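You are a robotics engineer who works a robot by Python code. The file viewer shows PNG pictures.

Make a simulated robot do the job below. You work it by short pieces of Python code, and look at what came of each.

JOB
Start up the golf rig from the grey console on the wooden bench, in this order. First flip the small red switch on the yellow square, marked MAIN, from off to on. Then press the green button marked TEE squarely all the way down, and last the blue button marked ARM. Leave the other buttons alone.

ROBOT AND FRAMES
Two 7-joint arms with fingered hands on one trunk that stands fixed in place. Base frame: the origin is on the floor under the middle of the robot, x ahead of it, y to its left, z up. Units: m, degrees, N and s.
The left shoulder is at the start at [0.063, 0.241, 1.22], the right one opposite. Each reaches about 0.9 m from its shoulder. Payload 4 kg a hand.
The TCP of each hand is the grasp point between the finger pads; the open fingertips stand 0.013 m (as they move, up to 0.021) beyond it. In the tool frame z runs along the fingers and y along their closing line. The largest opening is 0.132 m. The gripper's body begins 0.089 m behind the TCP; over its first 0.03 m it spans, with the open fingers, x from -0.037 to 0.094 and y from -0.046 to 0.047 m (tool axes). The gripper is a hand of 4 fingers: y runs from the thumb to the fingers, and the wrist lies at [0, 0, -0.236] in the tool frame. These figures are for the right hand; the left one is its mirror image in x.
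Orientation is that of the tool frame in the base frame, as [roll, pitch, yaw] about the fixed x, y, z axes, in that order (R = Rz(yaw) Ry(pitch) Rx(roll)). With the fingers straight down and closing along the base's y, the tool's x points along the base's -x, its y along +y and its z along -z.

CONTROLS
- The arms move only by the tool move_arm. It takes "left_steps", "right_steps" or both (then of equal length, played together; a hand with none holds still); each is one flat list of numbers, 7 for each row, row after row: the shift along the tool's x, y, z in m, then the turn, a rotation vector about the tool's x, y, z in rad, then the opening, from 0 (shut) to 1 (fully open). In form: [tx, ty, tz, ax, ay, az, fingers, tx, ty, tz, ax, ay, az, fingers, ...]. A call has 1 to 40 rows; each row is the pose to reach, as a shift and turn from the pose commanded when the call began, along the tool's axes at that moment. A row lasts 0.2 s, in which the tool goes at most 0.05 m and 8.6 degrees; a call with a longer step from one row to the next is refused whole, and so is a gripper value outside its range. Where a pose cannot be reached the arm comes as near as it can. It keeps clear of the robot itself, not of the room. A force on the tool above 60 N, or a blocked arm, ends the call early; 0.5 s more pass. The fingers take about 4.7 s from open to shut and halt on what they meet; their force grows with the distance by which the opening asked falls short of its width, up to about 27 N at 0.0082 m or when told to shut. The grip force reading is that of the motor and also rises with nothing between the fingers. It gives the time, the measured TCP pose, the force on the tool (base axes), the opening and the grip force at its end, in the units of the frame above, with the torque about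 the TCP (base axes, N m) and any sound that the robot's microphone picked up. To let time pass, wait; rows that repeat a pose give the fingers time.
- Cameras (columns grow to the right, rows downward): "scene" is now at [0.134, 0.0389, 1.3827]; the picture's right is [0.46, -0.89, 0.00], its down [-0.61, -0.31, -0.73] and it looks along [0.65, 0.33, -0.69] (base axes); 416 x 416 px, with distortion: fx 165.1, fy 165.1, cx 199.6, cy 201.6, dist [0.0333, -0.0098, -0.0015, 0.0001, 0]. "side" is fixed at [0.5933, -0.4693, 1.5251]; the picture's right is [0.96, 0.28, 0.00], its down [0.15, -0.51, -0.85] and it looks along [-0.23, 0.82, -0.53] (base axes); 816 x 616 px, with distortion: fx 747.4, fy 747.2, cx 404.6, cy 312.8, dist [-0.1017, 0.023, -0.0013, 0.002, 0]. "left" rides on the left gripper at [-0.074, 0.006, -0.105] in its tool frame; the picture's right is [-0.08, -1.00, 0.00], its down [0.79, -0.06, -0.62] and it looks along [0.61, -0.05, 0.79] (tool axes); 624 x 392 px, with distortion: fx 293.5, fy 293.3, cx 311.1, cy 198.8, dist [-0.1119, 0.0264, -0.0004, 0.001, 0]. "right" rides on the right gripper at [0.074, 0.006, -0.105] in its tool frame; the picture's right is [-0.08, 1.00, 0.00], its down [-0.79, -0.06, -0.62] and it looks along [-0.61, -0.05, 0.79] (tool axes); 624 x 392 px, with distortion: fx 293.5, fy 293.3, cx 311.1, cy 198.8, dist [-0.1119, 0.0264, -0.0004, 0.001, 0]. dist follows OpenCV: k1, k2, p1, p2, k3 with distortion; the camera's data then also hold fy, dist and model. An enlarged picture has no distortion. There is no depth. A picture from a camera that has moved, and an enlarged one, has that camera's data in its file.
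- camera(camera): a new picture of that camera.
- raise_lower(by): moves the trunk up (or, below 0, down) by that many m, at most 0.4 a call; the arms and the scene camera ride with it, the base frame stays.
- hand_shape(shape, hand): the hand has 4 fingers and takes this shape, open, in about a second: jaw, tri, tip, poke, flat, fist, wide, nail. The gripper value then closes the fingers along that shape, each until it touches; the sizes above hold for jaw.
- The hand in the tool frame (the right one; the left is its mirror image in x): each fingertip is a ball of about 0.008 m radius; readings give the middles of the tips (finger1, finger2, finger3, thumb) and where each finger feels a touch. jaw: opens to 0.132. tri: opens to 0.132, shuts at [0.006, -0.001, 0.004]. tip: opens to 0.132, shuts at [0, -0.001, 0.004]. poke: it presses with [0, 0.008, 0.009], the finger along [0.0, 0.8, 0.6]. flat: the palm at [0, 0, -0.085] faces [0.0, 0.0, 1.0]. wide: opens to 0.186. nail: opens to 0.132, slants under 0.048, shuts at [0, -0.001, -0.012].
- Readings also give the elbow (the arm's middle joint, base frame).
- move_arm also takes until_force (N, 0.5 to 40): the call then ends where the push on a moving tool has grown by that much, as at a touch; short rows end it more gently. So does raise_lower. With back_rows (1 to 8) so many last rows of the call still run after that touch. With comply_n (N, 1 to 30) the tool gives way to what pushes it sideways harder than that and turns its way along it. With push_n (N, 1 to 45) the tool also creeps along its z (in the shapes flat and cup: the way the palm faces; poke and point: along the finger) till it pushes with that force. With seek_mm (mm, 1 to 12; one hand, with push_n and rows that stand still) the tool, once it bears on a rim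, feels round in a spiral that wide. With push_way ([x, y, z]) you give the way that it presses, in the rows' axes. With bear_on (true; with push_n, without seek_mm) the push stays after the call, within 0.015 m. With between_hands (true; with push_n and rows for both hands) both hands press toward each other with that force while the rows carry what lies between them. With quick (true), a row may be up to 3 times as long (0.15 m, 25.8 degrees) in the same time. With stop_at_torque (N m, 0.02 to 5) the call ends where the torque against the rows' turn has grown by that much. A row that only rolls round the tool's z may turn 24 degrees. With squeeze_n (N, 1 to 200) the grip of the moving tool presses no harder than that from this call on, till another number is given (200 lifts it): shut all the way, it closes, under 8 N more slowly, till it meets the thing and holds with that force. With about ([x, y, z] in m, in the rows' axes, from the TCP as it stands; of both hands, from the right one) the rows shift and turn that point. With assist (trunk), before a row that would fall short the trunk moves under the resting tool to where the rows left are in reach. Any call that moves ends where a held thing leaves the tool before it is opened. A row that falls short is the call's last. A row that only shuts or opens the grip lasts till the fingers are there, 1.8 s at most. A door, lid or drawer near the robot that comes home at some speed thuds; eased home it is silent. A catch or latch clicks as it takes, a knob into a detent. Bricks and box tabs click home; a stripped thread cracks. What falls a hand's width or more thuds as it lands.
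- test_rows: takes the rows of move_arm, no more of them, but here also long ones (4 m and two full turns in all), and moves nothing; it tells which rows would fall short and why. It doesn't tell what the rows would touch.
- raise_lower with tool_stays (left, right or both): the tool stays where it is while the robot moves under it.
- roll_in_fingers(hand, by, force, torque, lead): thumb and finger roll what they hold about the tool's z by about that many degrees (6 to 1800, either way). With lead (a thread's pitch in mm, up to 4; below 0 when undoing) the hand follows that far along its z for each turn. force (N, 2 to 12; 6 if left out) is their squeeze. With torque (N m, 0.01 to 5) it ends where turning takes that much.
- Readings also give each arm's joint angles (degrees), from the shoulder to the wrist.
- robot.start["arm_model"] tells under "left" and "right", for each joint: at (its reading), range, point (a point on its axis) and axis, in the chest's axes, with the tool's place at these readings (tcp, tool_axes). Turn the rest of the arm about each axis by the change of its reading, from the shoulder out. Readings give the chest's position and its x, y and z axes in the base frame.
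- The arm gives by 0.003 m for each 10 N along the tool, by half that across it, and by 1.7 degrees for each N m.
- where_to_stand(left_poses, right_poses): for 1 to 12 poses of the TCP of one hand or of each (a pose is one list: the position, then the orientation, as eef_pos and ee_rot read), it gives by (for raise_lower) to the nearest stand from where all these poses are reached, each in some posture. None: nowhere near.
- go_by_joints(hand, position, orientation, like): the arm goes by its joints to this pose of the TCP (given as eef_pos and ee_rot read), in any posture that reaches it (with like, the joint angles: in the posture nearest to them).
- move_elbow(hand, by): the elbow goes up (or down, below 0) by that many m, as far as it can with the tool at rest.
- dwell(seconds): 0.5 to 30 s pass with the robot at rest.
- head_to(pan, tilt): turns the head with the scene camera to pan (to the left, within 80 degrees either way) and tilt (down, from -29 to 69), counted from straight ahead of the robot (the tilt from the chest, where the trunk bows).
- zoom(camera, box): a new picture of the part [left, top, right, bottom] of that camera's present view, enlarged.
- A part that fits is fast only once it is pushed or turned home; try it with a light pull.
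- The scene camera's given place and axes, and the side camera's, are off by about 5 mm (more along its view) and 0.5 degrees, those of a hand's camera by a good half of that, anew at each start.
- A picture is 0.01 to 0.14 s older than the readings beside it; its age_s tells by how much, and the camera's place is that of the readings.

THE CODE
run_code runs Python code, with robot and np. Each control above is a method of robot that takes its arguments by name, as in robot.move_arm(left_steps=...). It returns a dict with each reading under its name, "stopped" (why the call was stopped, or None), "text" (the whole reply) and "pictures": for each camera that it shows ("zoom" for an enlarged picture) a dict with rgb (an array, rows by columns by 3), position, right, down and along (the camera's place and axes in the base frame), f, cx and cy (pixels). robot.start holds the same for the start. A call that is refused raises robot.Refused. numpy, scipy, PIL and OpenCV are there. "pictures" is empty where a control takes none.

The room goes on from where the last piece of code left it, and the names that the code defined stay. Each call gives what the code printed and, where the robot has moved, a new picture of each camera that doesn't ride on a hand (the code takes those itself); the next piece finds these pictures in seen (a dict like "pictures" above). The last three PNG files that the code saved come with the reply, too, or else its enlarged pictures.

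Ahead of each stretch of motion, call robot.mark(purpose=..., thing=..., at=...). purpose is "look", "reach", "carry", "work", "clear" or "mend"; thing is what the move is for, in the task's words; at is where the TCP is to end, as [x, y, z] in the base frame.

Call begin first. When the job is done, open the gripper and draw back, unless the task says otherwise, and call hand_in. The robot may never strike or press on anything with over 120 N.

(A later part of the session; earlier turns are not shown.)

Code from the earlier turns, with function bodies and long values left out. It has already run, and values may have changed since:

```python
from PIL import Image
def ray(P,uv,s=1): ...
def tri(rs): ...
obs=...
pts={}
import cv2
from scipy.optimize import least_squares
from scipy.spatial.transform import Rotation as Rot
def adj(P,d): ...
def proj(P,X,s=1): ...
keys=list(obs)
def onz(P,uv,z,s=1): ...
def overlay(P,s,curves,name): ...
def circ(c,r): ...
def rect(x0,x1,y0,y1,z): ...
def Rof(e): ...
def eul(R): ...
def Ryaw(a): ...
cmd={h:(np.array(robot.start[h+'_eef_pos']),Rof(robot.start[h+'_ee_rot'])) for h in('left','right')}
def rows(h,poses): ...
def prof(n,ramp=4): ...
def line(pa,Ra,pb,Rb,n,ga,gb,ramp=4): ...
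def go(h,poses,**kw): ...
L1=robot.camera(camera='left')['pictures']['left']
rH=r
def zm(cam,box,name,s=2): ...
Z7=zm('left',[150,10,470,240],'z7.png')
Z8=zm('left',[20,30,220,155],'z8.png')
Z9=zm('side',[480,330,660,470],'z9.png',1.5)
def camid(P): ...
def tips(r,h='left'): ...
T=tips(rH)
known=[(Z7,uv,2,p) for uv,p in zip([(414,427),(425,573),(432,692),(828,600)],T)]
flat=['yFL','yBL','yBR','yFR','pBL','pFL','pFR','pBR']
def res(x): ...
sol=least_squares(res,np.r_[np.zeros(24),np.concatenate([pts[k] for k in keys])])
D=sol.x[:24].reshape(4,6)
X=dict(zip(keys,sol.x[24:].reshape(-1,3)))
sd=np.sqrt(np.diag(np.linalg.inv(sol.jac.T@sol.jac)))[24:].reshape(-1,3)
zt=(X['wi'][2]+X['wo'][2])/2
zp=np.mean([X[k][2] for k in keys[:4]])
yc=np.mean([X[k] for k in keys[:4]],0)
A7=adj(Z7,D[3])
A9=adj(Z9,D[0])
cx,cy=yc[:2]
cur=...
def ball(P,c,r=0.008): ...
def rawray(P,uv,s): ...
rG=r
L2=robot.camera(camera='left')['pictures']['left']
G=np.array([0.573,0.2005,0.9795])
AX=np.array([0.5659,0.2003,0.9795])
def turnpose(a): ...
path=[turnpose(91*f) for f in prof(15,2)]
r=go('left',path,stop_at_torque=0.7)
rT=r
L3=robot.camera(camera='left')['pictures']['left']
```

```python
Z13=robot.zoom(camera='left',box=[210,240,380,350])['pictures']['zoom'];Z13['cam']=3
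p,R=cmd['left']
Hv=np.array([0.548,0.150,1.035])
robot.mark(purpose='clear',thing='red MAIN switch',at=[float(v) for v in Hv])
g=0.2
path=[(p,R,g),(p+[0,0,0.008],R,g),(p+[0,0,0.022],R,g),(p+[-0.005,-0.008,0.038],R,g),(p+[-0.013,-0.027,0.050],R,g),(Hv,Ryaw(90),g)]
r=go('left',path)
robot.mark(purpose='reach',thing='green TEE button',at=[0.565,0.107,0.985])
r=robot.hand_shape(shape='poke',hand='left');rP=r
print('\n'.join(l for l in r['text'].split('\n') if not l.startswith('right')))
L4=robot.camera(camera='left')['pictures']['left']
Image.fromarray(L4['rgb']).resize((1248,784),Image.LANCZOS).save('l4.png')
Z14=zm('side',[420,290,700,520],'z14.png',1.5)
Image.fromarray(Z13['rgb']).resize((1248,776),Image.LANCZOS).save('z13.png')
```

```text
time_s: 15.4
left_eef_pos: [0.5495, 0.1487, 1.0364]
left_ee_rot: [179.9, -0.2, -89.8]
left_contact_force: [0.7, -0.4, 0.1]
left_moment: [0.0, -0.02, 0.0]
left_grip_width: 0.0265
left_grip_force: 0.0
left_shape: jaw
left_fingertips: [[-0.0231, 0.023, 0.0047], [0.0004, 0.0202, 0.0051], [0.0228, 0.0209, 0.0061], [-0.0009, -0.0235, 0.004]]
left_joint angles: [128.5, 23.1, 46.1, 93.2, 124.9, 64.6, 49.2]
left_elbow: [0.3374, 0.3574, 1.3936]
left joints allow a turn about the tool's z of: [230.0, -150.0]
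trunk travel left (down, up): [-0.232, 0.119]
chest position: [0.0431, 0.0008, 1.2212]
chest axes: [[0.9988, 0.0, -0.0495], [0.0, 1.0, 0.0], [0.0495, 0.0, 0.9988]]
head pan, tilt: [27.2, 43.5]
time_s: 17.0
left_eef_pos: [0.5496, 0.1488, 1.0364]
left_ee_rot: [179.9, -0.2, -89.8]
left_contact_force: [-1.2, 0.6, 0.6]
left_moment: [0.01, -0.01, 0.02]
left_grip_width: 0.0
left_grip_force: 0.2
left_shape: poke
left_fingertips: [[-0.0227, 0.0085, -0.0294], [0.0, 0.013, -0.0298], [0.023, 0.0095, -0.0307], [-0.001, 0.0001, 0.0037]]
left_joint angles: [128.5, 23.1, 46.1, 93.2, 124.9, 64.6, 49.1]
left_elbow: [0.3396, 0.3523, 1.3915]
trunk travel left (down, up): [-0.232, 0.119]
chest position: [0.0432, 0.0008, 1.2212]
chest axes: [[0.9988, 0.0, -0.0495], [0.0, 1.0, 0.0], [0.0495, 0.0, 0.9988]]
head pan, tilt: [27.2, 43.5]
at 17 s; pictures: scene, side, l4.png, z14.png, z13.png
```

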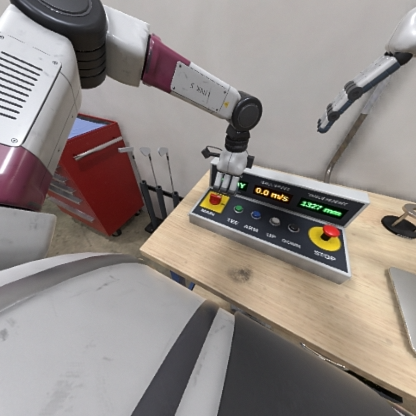

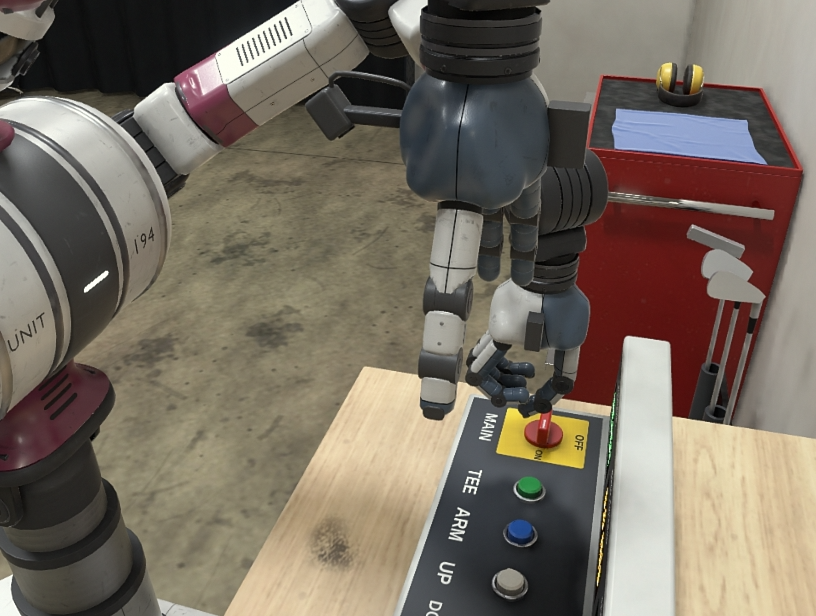

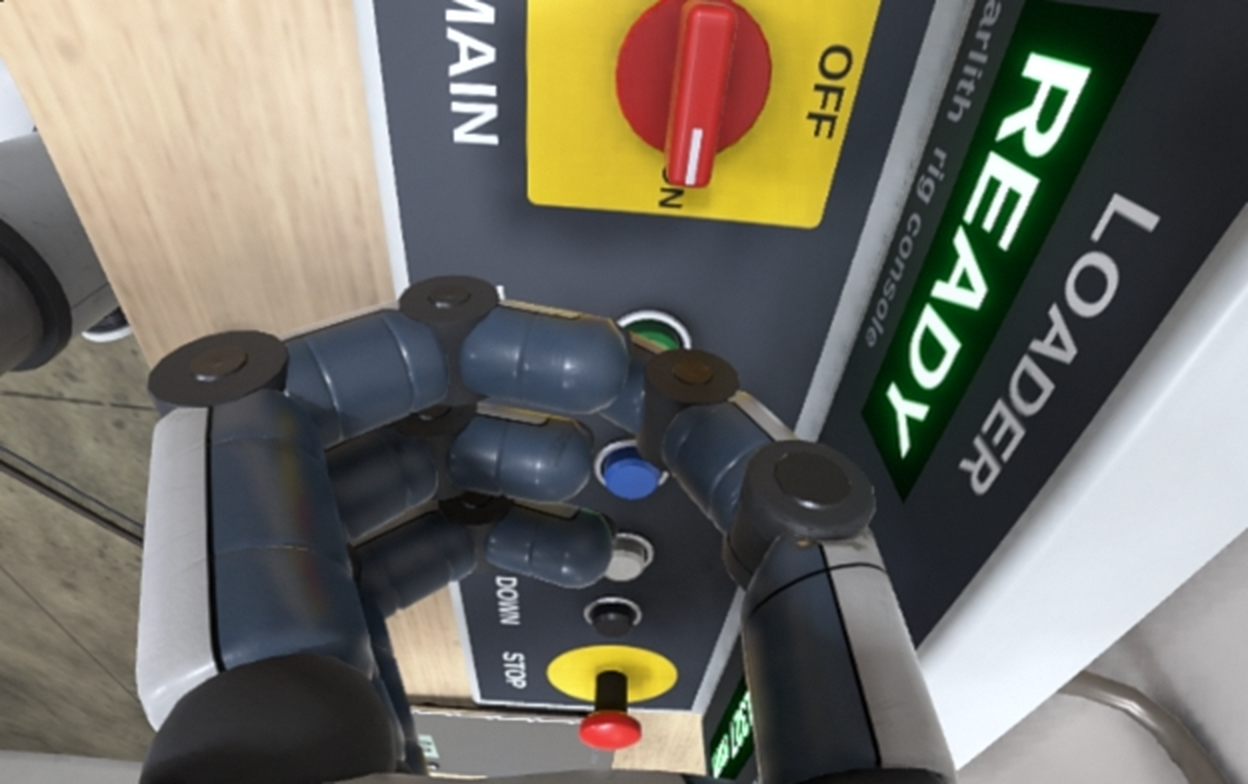

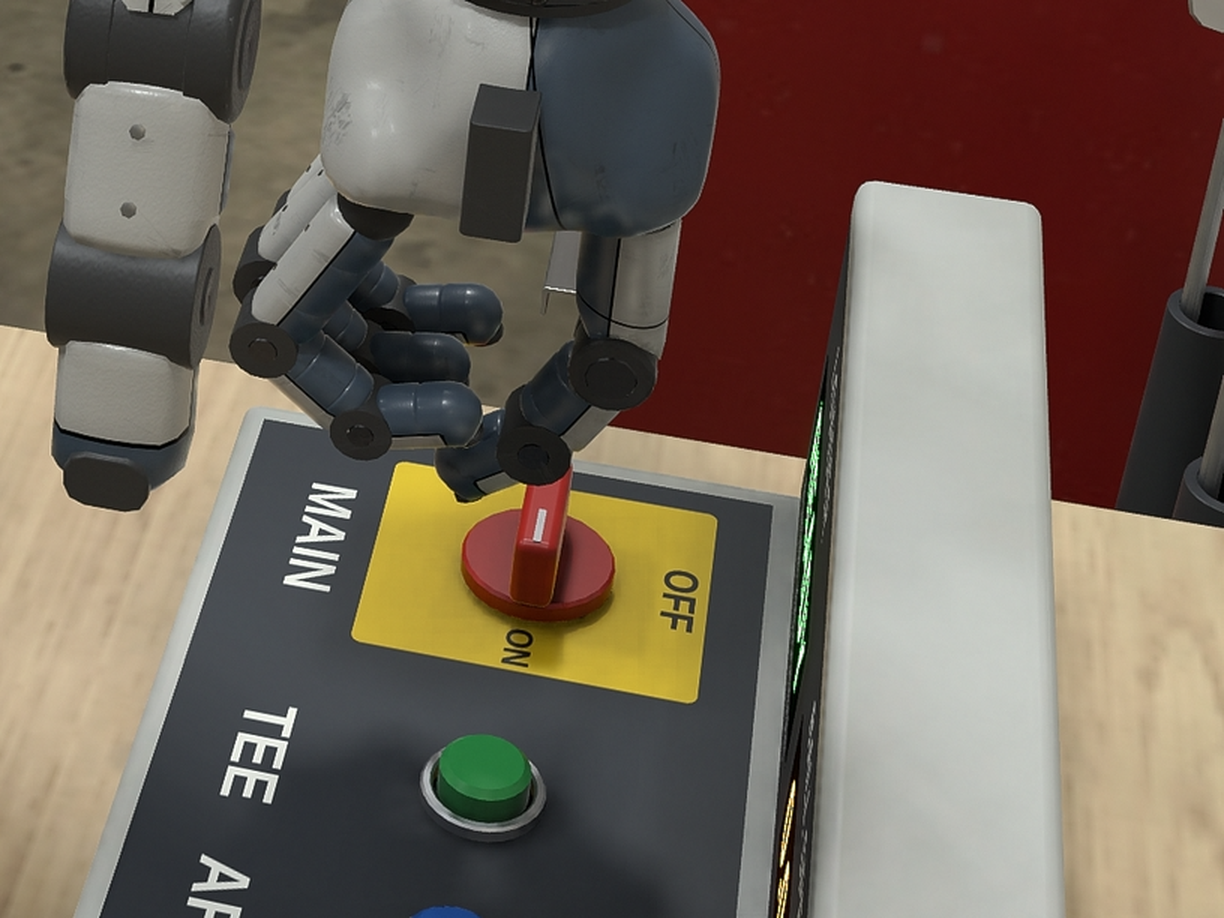

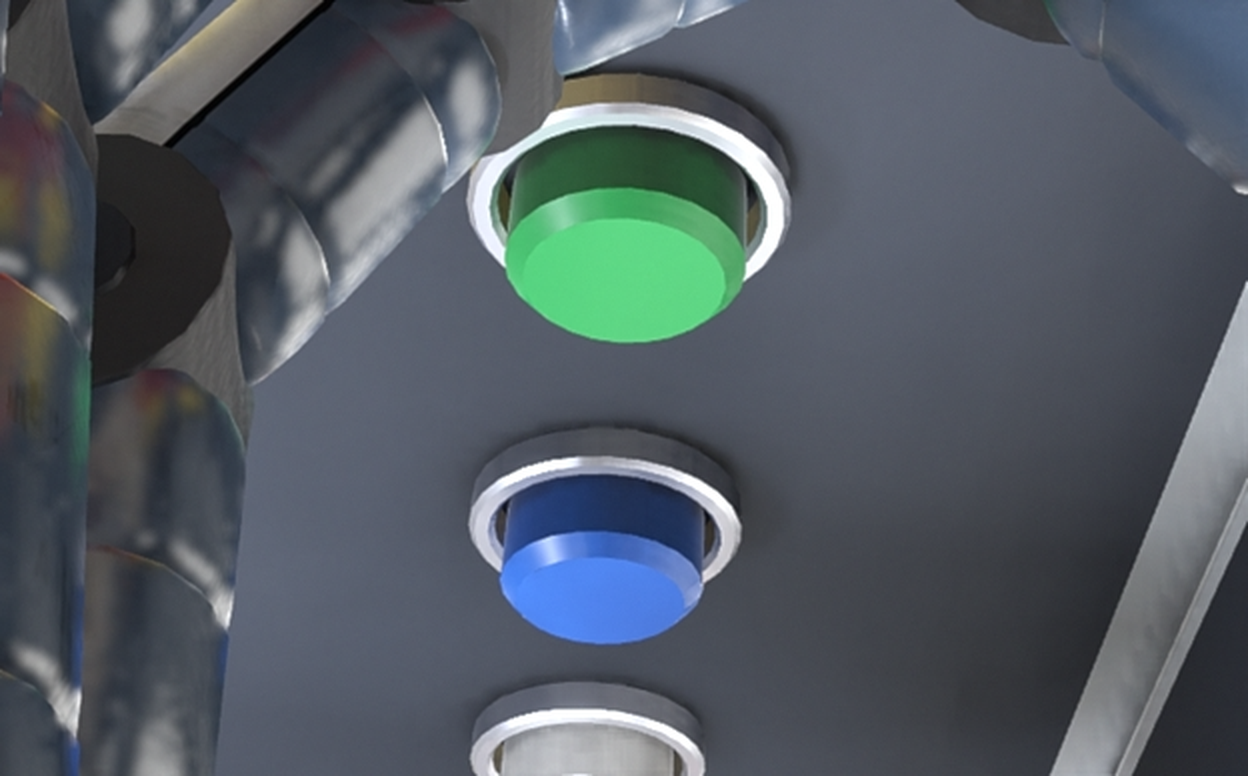

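```python
A13=adj(Z13,D[3])
print(onz(A13,(624,283),0.9677,2),onz(A13,(602,601),0.9677,2))
obs['green'].append((Z13,(624,283),2));obs['blue'].append((Z13,(602,601),2))
sol=least_squares(res,sol.x)
D=sol.x[:24].reshape(4,6);X=dict(zip(keys,sol.x[24:].reshape(-1,3)))
print(sol.cost,X['green'],X['blue'],X['wi'])
Rp=Rot.from_euler('y',-25,degrees=True).as_matrix()@Ryaw(90)
print(Rp)
tipT=np.array([-0.0005,0.0007,0.004])
def tcp_for(b,h):return b+np.array([0,0,0.008+h])-Rp@tipT
cmd['left']=(np.array(rP['left_eef_pos']),Rof(rP['left_ee_rot']))
t=robot.test_rows(left_steps=rows('left',[(tcp_for(X[k],h),Rp,0) for k in('green','blue') for h in (0.015,-0.012,0.015)]))
print(t['text'])
```

```text
[0.5583 0.1058 0.9677] [0.5573 0.0451 0.9677]
74.40568464882685 [0.56   0.1092 0.9736] [0.5605 0.049  0.9731] [0.5706 0.1994 0.9919]
[[-0.     -0.9063  0.4226]
 [-1.      0.      0.    ]
 [-0.     -0.4226 -0.9063]]
every row is in reach
left fingertips at the last pose, as now bent (base frame): [[0.538, 0.073, 1.022], [0.534, 0.05, 1.021], [0.537, 0.027, 1.023], [0.559, 0.05, 0.997]]
at 17 s; pictures: scene, side
```

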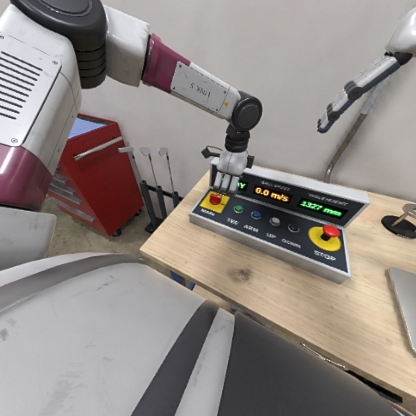

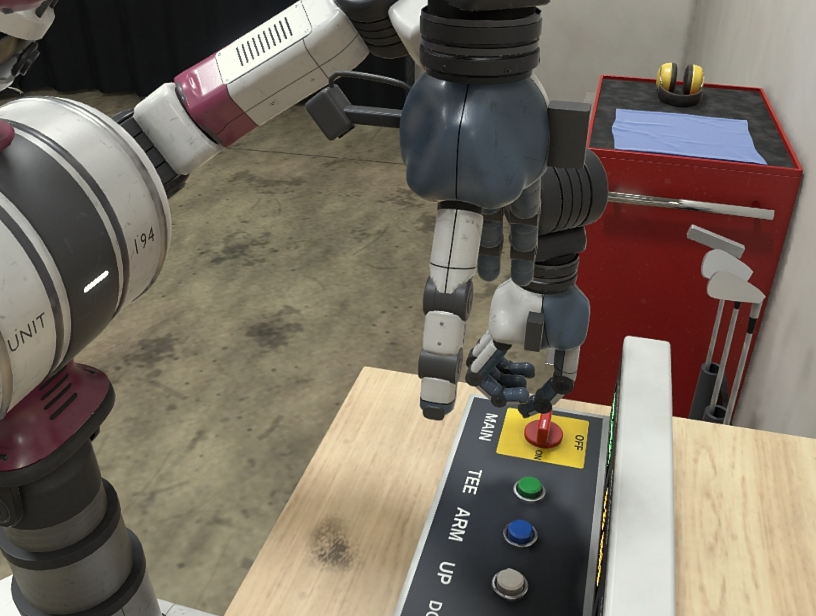

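```python
def und(P,uv,s):
    Km=np.array([[P['f'],0,P['cx']],[0,P['fy'],P['cy']],[0,0,1]])
    n=cv2.undistortPointsIter(np.array([[[(uv[0]+.5)/s-.5,(uv[1]+.5)/s-.5]]]),Km,np.array(P['dist']),None,None,(3,50,1e-9))[0,0] if hasattr(cv2,'undistortPointsIter') else cv2.undistortPoints(np.array([[[(uv[0]+.5)/s-.5,(uv[1]+.5)/s-.5]]]),Km,np.array(P['dist']))[0,0]
    return tuple((n*P['f']+[P['cx'],P['cy']]+0.5)*s-0.5)
for P,i in((Z7,0),(Z8,0),(L2,1),(L3,2),(Z13,2),(L4,3)):P['cam']=3;P['view']=i
for P,dd in((L2,{'yFR':(432,74),'yFL':(835,108),'green':(224,280)}),(L3,{'yFL':(411,106),'yBL':(862,145),'pFL':(206,52),'pBL':(942,113)}),(L4,{'yFR':(528,204),'yBR':(819,229)})):
    for k,uv in dd.items():obs[k].append((P,und(P,uv,2),2))
def adj2(P,D,V):
    i=camid(P)
    if i<3:return adj(P,D[i])
    C=np.stack([P['right'],P['down'],P['along']],1)
    d=np.r_[C@D[3,:3],C@D[3,3:]]
    if 'view' in P:d=d+V[P['view']]
    return adj(P,d)
def res2(x):
    D=x[:24].reshape(4,6);V=x[24:48].reshape(4,6);XX=dict(zip(keys,x[48:].reshape(-1,3)));r=[]
    cache={}
    def A(P):
        if id(P) not in cache:cache[id(P)]=adj2(P,D,V)
        return cache[id(P)]
    for k,p in XX.items():
        for P,uv,s in obs[k]:r+=list((proj(A(P),p,s)[0]-uv)/2.5)
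    for P,uv,s,p in known:r+=list((proj(A(P),p,s)[0]-uv)/6)
    zz=np.array([XX[k][2] for k in flat]);r+=list((zz-zz.mean())/0.0005)
    zz=np.array([XX[k][2] for k in ('green','blue','white')]);r+=list((zz-zz.mean())/0.0005)
    for i,w in enumerate([1,1,0.55,0.55]):r+=list(D[i,:3]/(0.004*w))+list(D[i,3:]/(np.radians(0.35)*w))
    for v in V:r+=list(v[:3]/0.0007)+list(v[3:]/np.radians(0.15))
    return np.array(r)
sol=least_squares(res2,np.r_[np.zeros(48),np.concatenate([pts[k] for k in keys])])
D=sol.x[:24].reshape(4,6);V=sol.x[24:48].reshape(4,6);X=dict(zip(keys,sol.x[48:].reshape(-1,3)))
print(sol.cost);print(D);print(V)
for k in keys:print(k,X[k])
for P,rr in((Z7,rH),(L2,rG),(L3,rT),(Z13,rT),(L4,rP)):
    R=Rof(rr['left_ee_rot']);print(R.T@(P['position']-rr['left_eef_pos']),R.T@P['along'],R.T@P['right'])
```

```text
32.68545007599561
[[-0.002   0.0065 -0.0029 -0.0021  0.0034 -0.0037]
 [ 0.0007  0.0009  0.0007  0.0035 -0.002   0.0033]
 [-0.0019  0.0003  0.0056  0.0006  0.0002 -0.0001]
 [ 0.0006 -0.0017 -0.0017  0.0003  0.001  -0.0024]]
[[ 0.0001 -0.0001 -0.0009  0.0012  0.0006 -0.0044]
 [ 0.0005  0.0002  0.0003  0.0002 -0.0013 -0.0008]
 [ 0.0002  0.001   0.0006  0.0013  0.0012  0.0068]
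 [-0.0002 -0.0001  0.     -0.0004  0.0006 -0.0001]]
yFL [0.5187 0.2403 0.9555]
yBL [0.6147 0.2403 0.9557]
yBR [0.6148 0.1575 0.9557]
yFR [0.5185 0.1574 0.9558]
wi [0.5739 0.1992 0.9862]
wo [0.5878 0.1998 0.9863]
green [0.5621 0.1067 0.9685]
blue [0.5618 0.0449 0.9685]
white [ 0.5617 -0.0165  0.9683]
pBL [0.6298 0.2487 0.9558]
pFL [0.4763 0.2496 0.9553]
pFR [ 0.4753 -0.208   0.9556]
pBR [ 0.628  -0.2088  0.9556]
dTL [0.6384 0.2484 1.0609]
dTR [ 0.6358 -0.2074  1.062 ]
stop [ 0.5668 -0.1584  0.9938]
[-0.0752  0.0055 -0.1069] [ 0.6158 -0.0485  0.7864] [-0.0779 -0.9969 -0.0004]
[-0.0738  0.0064 -0.1051] [ 0.6148 -0.0479  0.7873] [-0.0771 -0.9971 -0.0005]
[-0.073   0.0054 -0.1051] [ 0.6139 -0.0485  0.7878] [-0.0776 -0.997  -0.0009]
[-0.073   0.0054 -0.1051] [ 0.6139 -0.0485  0.7878] [-0.0776 -0.997  -0.0009]
[-0.0749  0.0053 -0.1046] [ 0.6153 -0.0468  0.7869] [-0.0755 -0.9972 -0.0003]
at 17 s; pictures: none, as the robot has not moved
```

```python
Bg=np.array([0.5622,0.1067,0.9683]);Bb=np.array([0.562,0.045,0.9683])
robot.mark(purpose='reach',thing='green TEE button',at=[float(v) for v in tcp_for(Bg,0.010)])
r=go('left',line(*cmd['left'],tcp_for(Bg,0.010),Rp,7,0,0,ramp=2));rA=r
print(tips(r))
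L5=robot.camera(camera='left')['pictures']['left']
Image.fromarray(L5['rgb']).resize((1248,784),Image.LANCZOS).save('l5.png')
Z15=zm('side',[450,430,600,545],'z15.png',1.5)
overlay(adj(Z15,D[0]),1.5,[ball(adj(Z15,D[0]),Bg+[0,0,0.018]),circ(Bg,0.011),np.array([Bg,Bg+[0,0,0.03]])],'z15.png')
Z16=zm('right',[390,20,510,110],'z16.png',2)
overlay(adj(Z16,D[2]),2,[ball(adj(Z16,D[2]),Bg+[0,0,0.018]),circ(Bg,0.011),np.array([Bg,Bg+[0,0,0.03]])],'z16.png')
```

```text
time_s: 18.9
left_eef_pos: [0.5599, 0.107, 0.99]
left_ee_rot: [-155.4, 0.3, -90.1]
left_contact_force: [-0.7, -0.5, -0.3]
left_moment: [0.01, 0.03, -0.02]
left_grip_width: 0.0
left_grip_force: 0.1
left_shape: poke
left_fingertips: [[-0.0229, 0.0103, -0.0328], [0.0001, 0.0121, -0.0333], [0.0233, 0.0105, -0.0332], [0.0007, 0.0005, 0.0034]]
left_joint angles: [135.1, 10.9, 33.7, 111.8, 89.2, 35.4, 91.9]
left_elbow: [0.3313, 0.2889, 1.4291]
left joints allow a turn about the tool's z of: [260.0, -80.0]
trunk travel left (down, up): [-0.232, 0.119]
chest position: [0.0429, 0.0008, 1.2215]
chest axes: [[0.9988, 0.0, -0.049], [0.0, 1.0, 0.0], [0.049, 0.0, 0.9988]]
head pan, tilt: [27.2, 43.5]
[[0.5369 0.1298 1.0157]
 [0.535  0.1068 1.0152]
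 [0.5365 0.0836 1.0157]
 [0.5609 0.1063 0.9867]]
at 19 s; pictures: scene, side, l5.png, z15.png, z16.png
```

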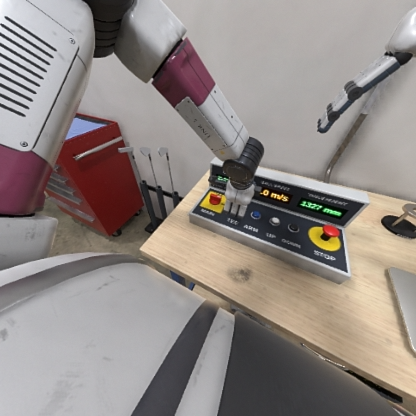

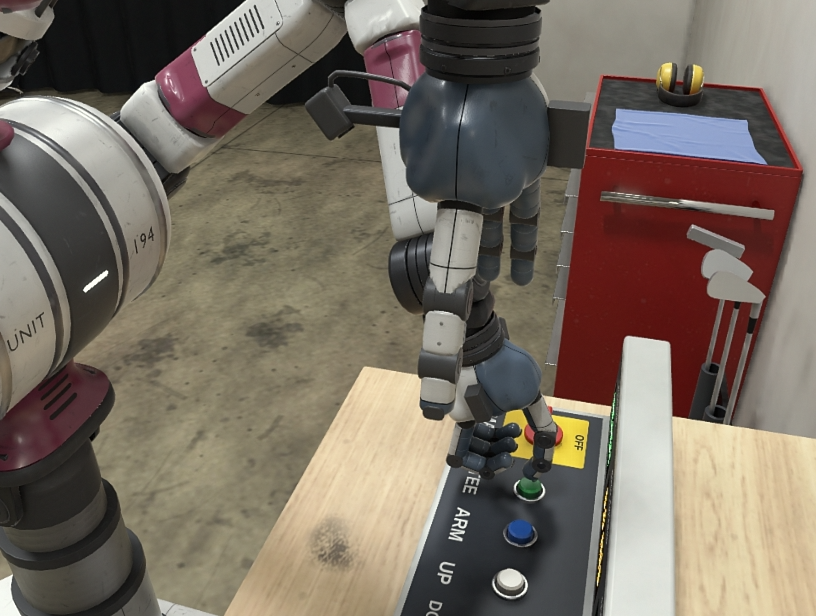

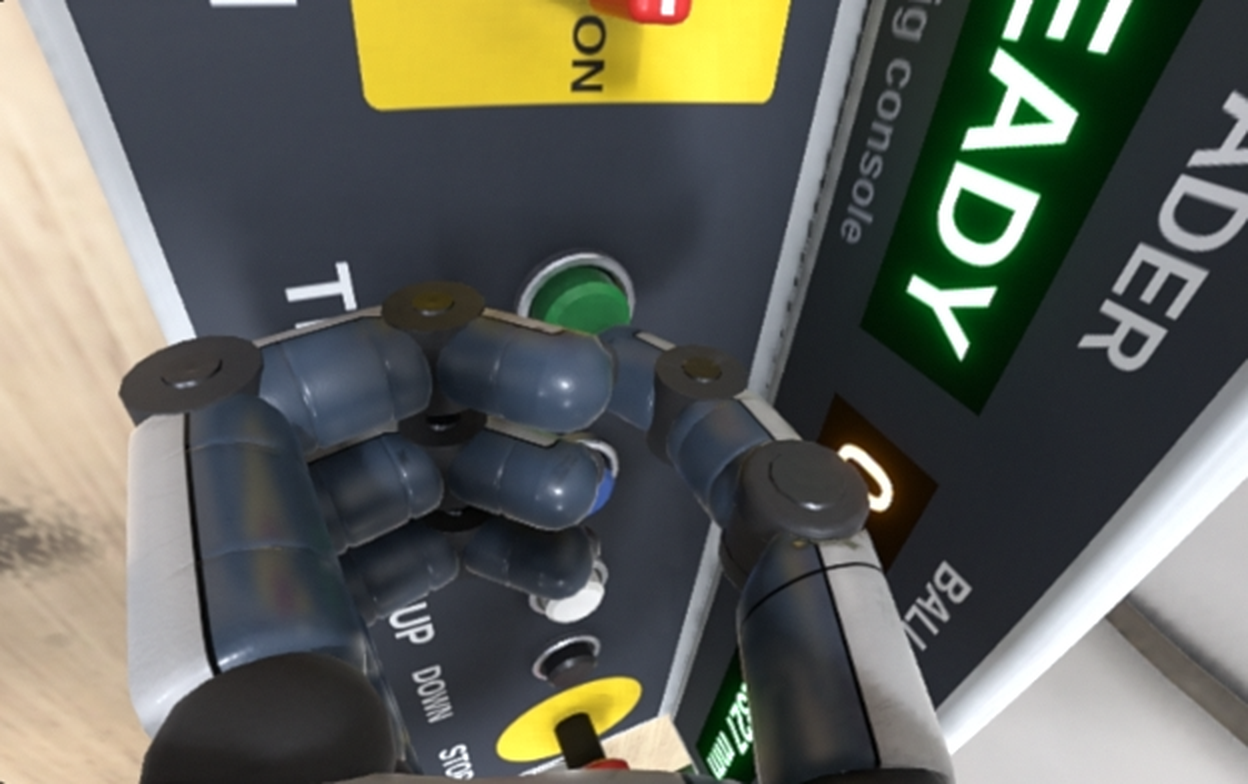

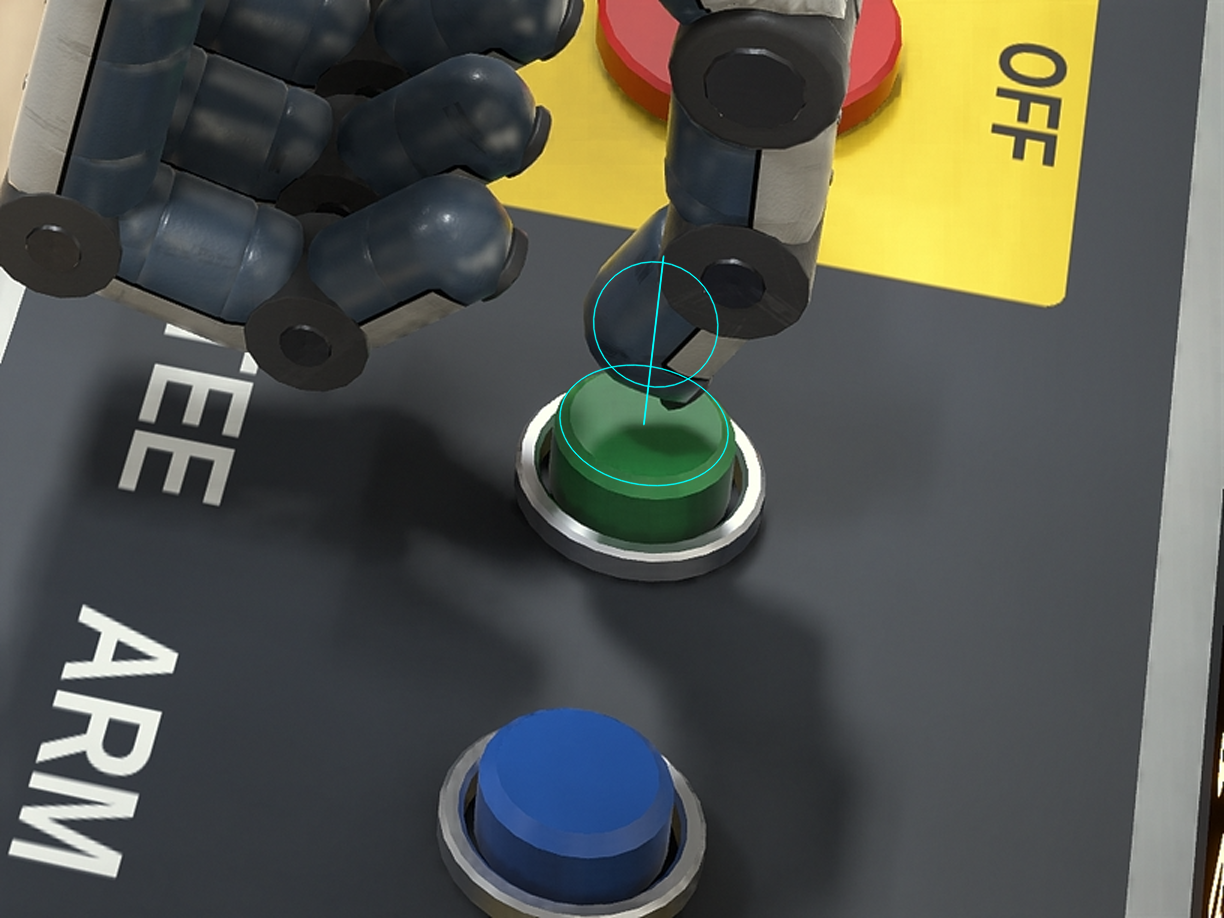

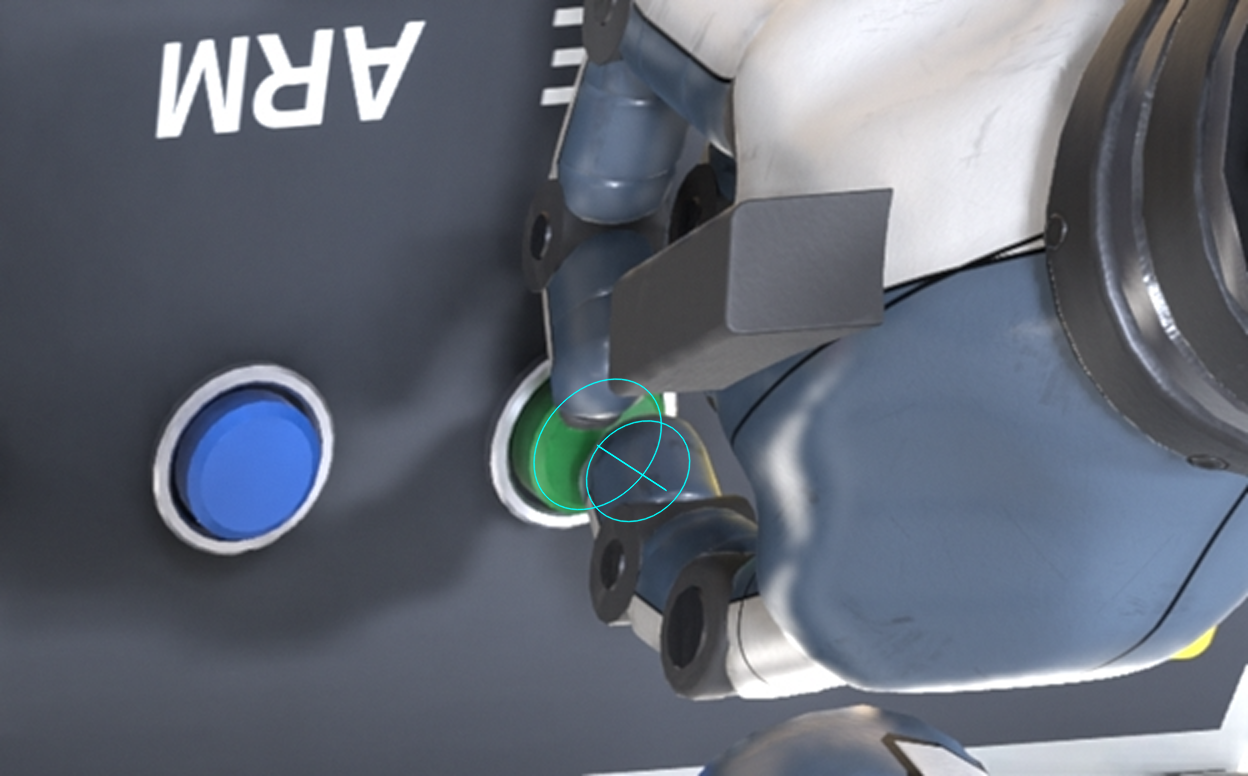

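```python
robot.mark(purpose='work',thing='green TEE button',at=[float(v) for v in tcp_for(Bg,-0.006)])
hs=[0.006,0.002,-0.001,-0.003,-0.005,-0.0065,-0.008,-0.0095,-0.011,-0.0125,-0.014]
r=go('left',[(tcp_for(Bg,h),Rp,0) for h in hs],until_force=13);rB=r
print(r['stopped'],tips(r))
Z17=zm('side',[450,430,600,545],'z17.png',1.5)
```

```text
time_s: 21.0
left_eef_pos: [0.5601, 0.1072, 0.9797]
left_ee_rot: [-154.8, 0.3, -90.2]
left_contact_force: [0.9, 0.6, 1.8]
left_moment: [-0.02, -0.01, 0.01]
left_grip_width: 0.0
left_grip_force: 0.1
left_shape: poke
left_fingertips: [[-0.0229, 0.0103, -0.0328], [0.0001, 0.0121, -0.0333], [0.0233, 0.0105, -0.0332], [0.0007, 0.0005, 0.0034]]
left_touch: [-, -, -, [0.0017, 0.0032, 0.0146]]
left_joint angles: [134.0, 10.3, 33.0, 111.9, 86.0, 34.6, 95.0]
left_elbow: [0.3354, 0.2855, 1.4232]
left joints allow a turn about the tool's z of: [260.0, -80.0]
trunk travel left (down, up): [-0.233, 0.118]
chest position: [0.0427, 0.0008, 1.222]
chest axes: [[0.9988, 0.0, -0.0489], [0.0, 1.0, 0.0], [0.0489, 0.0, 0.9988]]
head pan, tilt: [27.2, 43.5]
heard: click
stopped in row 8 (left hand): the force on the tool changed by as much as was asked; the commanded pose now lies on the row's line, as far along as the tool got
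stopped in row 8 (left hand): the force on the tool changed by as much as was asked; the commanded pose now lies on the row's line, as far along as the tool got [[0.5369 0.13   1.0051]
 [0.535  0.1071 1.0047]
 [0.5364 0.0838 1.0051]
 [0.5611 0.1065 0.9764]]
at 21 s; pictures: scene, side, z17.png
```

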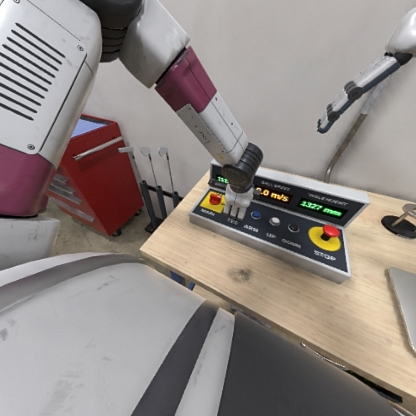

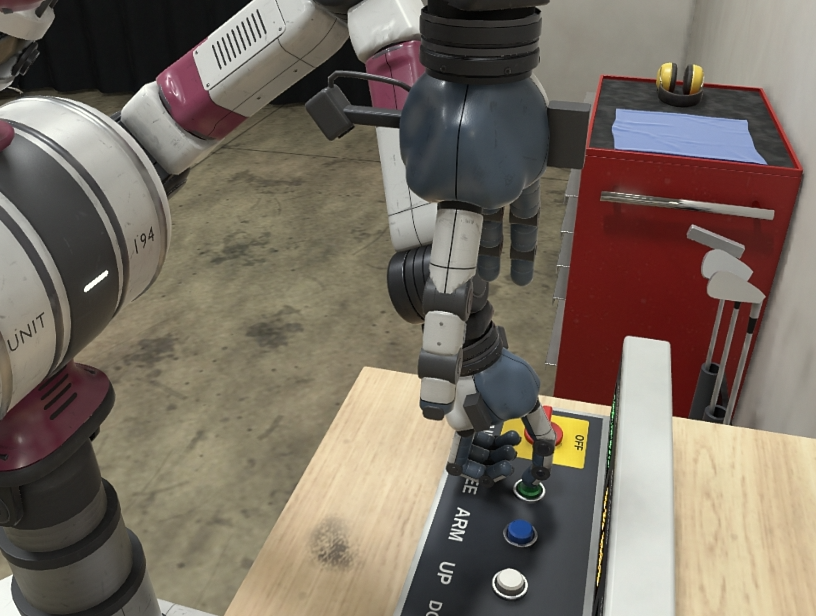

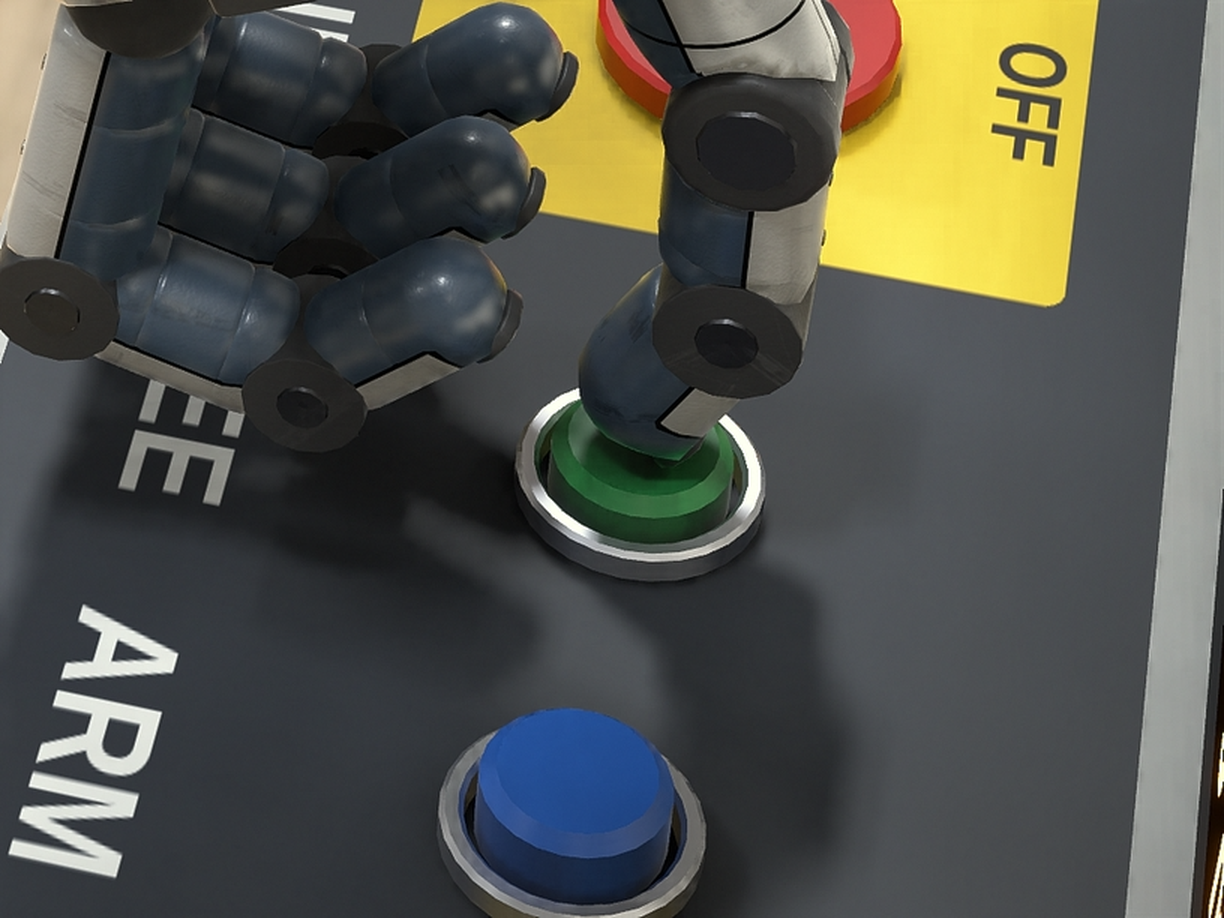

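```python
Z18=zm('scene',[200,145,300,245],'z18.png',2)
cmd['left']=(cmd['left'][0],Rp)
robot.mark(purpose='reach',thing='blue ARM button',at=[float(v) for v in tcp_for(Bb,0.010)])
path=[(tcp_for(Bg+(Bb-Bg)*f,h),Rp,0) for f,h in [(0,0.007),(0.08,0.015),(0.35,0.020),(0.68,0.020),(0.93,0.015),(1,0.010)]]
r=go('left',path);rC=r
print(tips(r))
Z19=zm('scene',[180,130,380,330],'z19.png',2.5)
Z20=zm('side',[440,450,600,570],'z20.png',1.5)
A=adj(Z20,D[0]);overlay(A,1.5,[ball(A,Bb+[0,0,0.018]),circ(Bb,0.011),np.array([Bb,Bb+[0,0,0.03]])],'z20.png')
```

```text
time_s: 22.5
left_eef_pos: [0.5612, 0.0466, 0.9886]
left_ee_rot: [-155.0, 0.3, -90.1]
left_contact_force: [-0.2, 0.2, -0.1]
left_moment: [0.02, 0.0, -0.02]
left_grip_width: 0.0
left_grip_force: 0.0
left_shape: poke
left_fingertips: [[-0.0229, 0.0103, -0.0328], [0.0001, 0.0121, -0.0333], [0.0233, 0.0105, -0.0332], [0.0007, 0.0005, 0.0034]]
left_joint angles: [132.4, 3.5, 38.7, 106.4, 92.8, 38.4, 94.3]
left_elbow: [0.3434, 0.2429, 1.421]
left joints allow a turn about the tool's z of: [260.0, -80.0]
trunk travel left (down, up): [-0.233, 0.118]
chest position: [0.0432, 0.0008, 1.222]
chest axes: [[0.9988, 0.0, -0.0492], [0.0, 1.0, 0.0], [0.0492, 0.0, 0.9988]]
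head pan, tilt: [27.2, 43.5]
[[0.538  0.0694 1.0141]
 [0.5362 0.0464 1.0137]
 [0.5376 0.0232 1.0141]
 [0.5622 0.0459 0.9853]]
at 22 s; pictures: scene, side, z18.png, z19.png, z20.png
```

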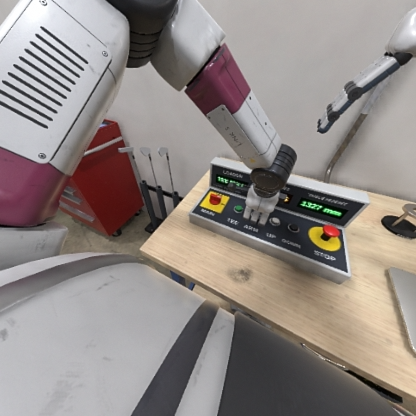

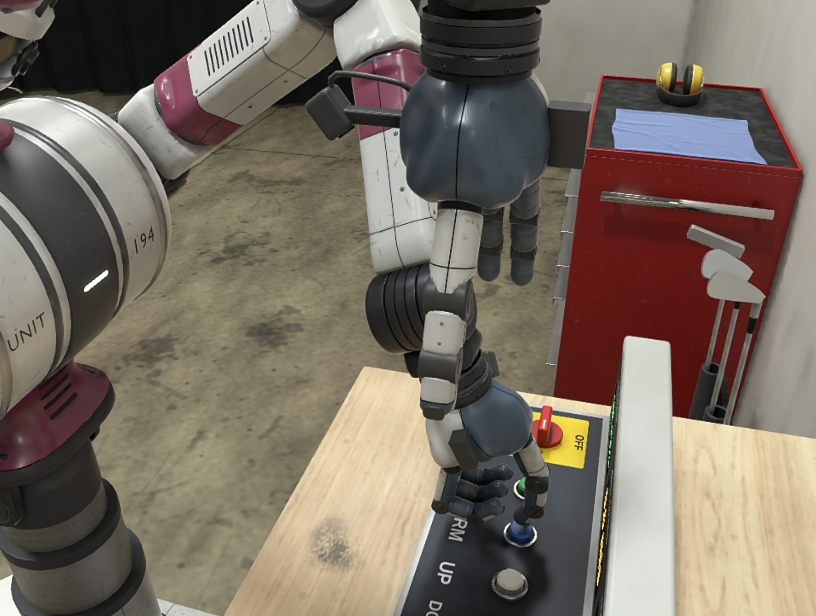

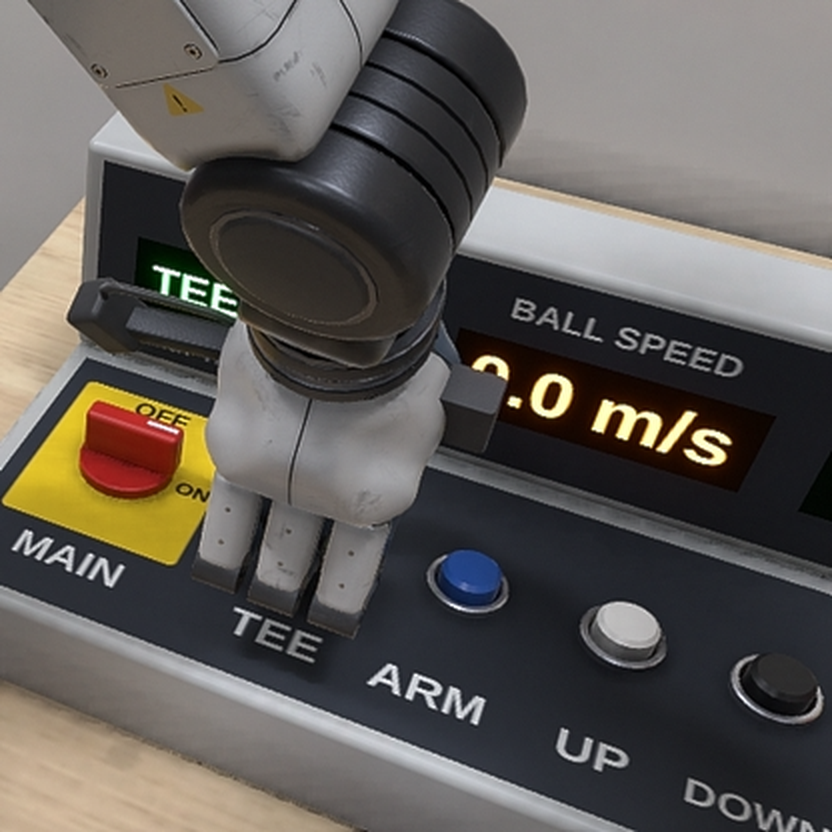

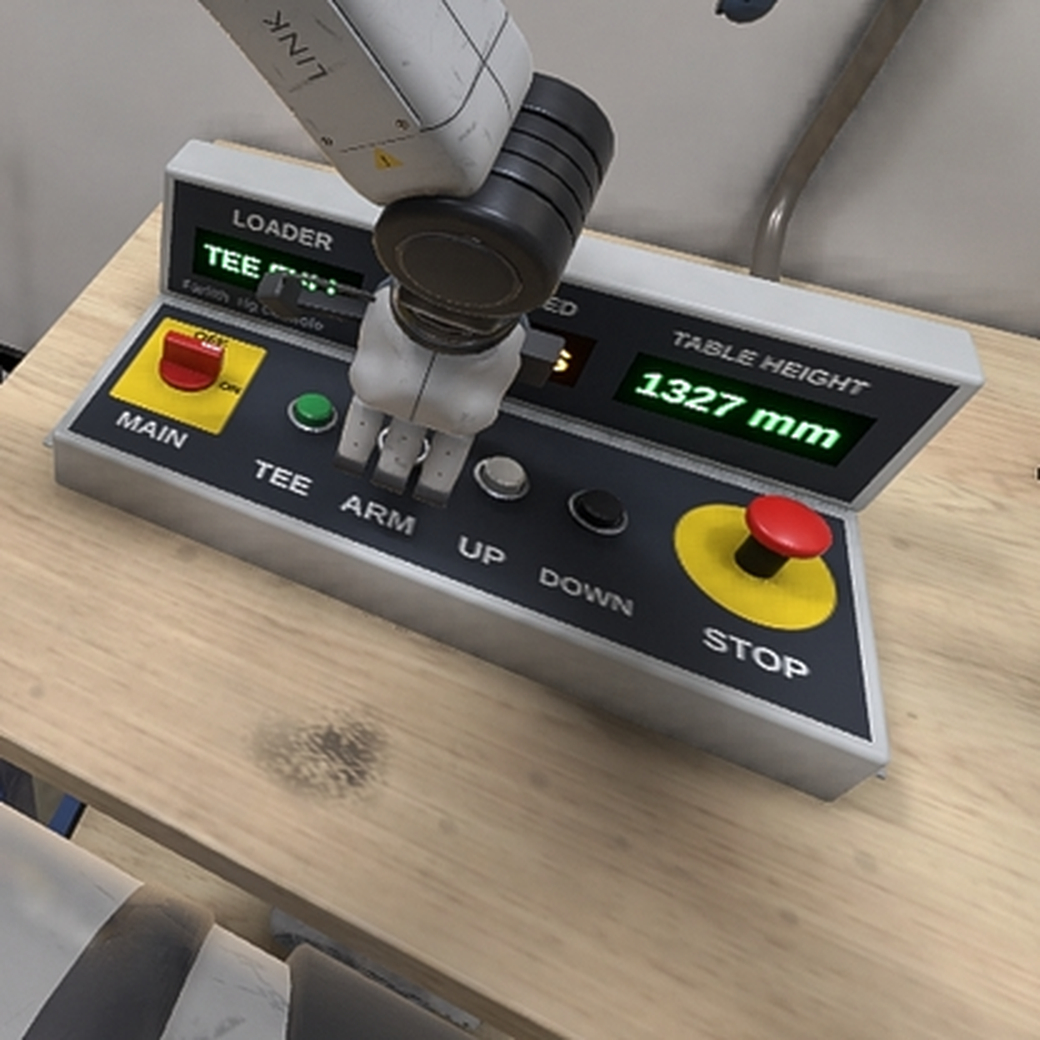

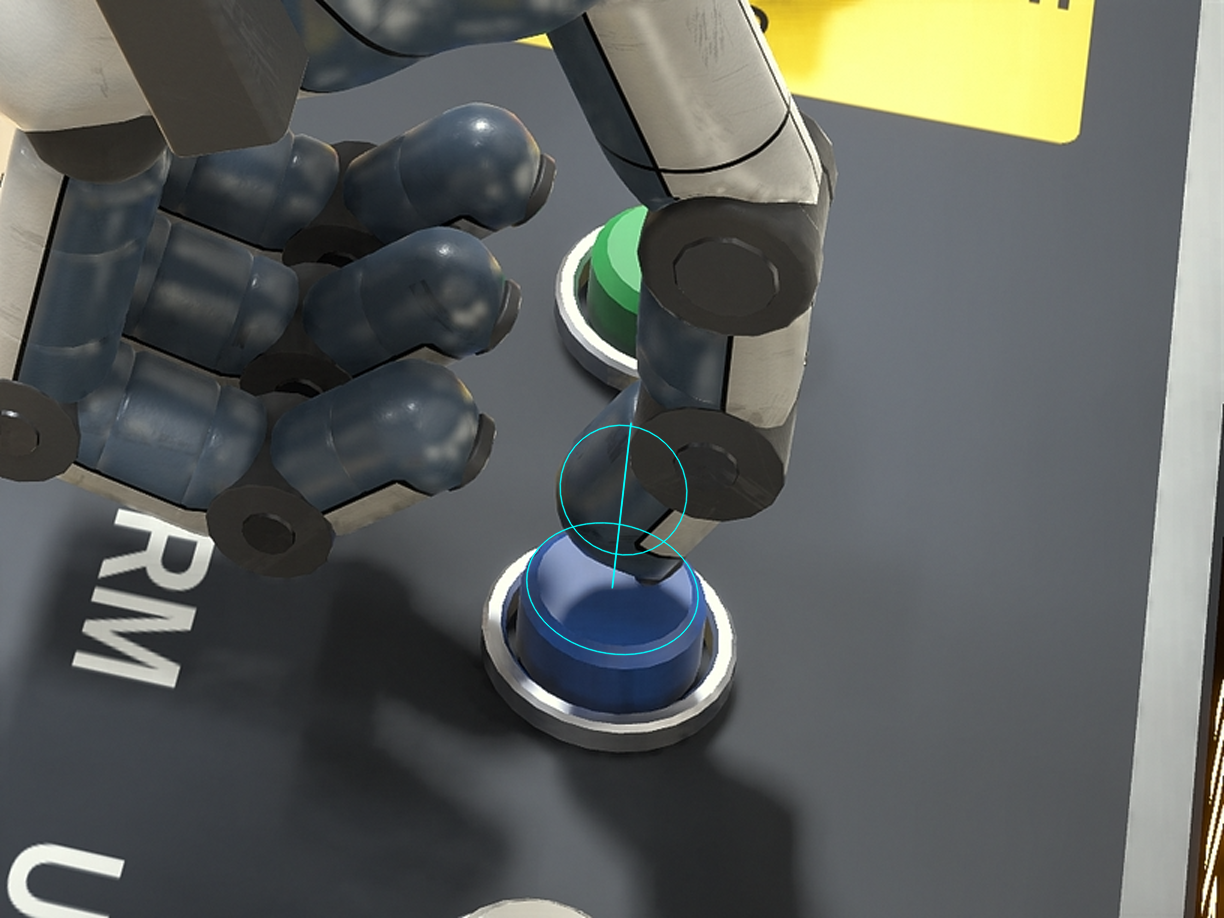

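```python
Z=zm('scene',[208,160,258,210],'a.png',2)
Z=robot.camera(camera='left')['pictures']['left'];Image.fromarray(Z['rgb']).save('b.png')
Z=zm('right',[420,80,570,175],'c.png',1.3)
```

```text
at 22 s; pictures: a.png, b.png, c.png
```

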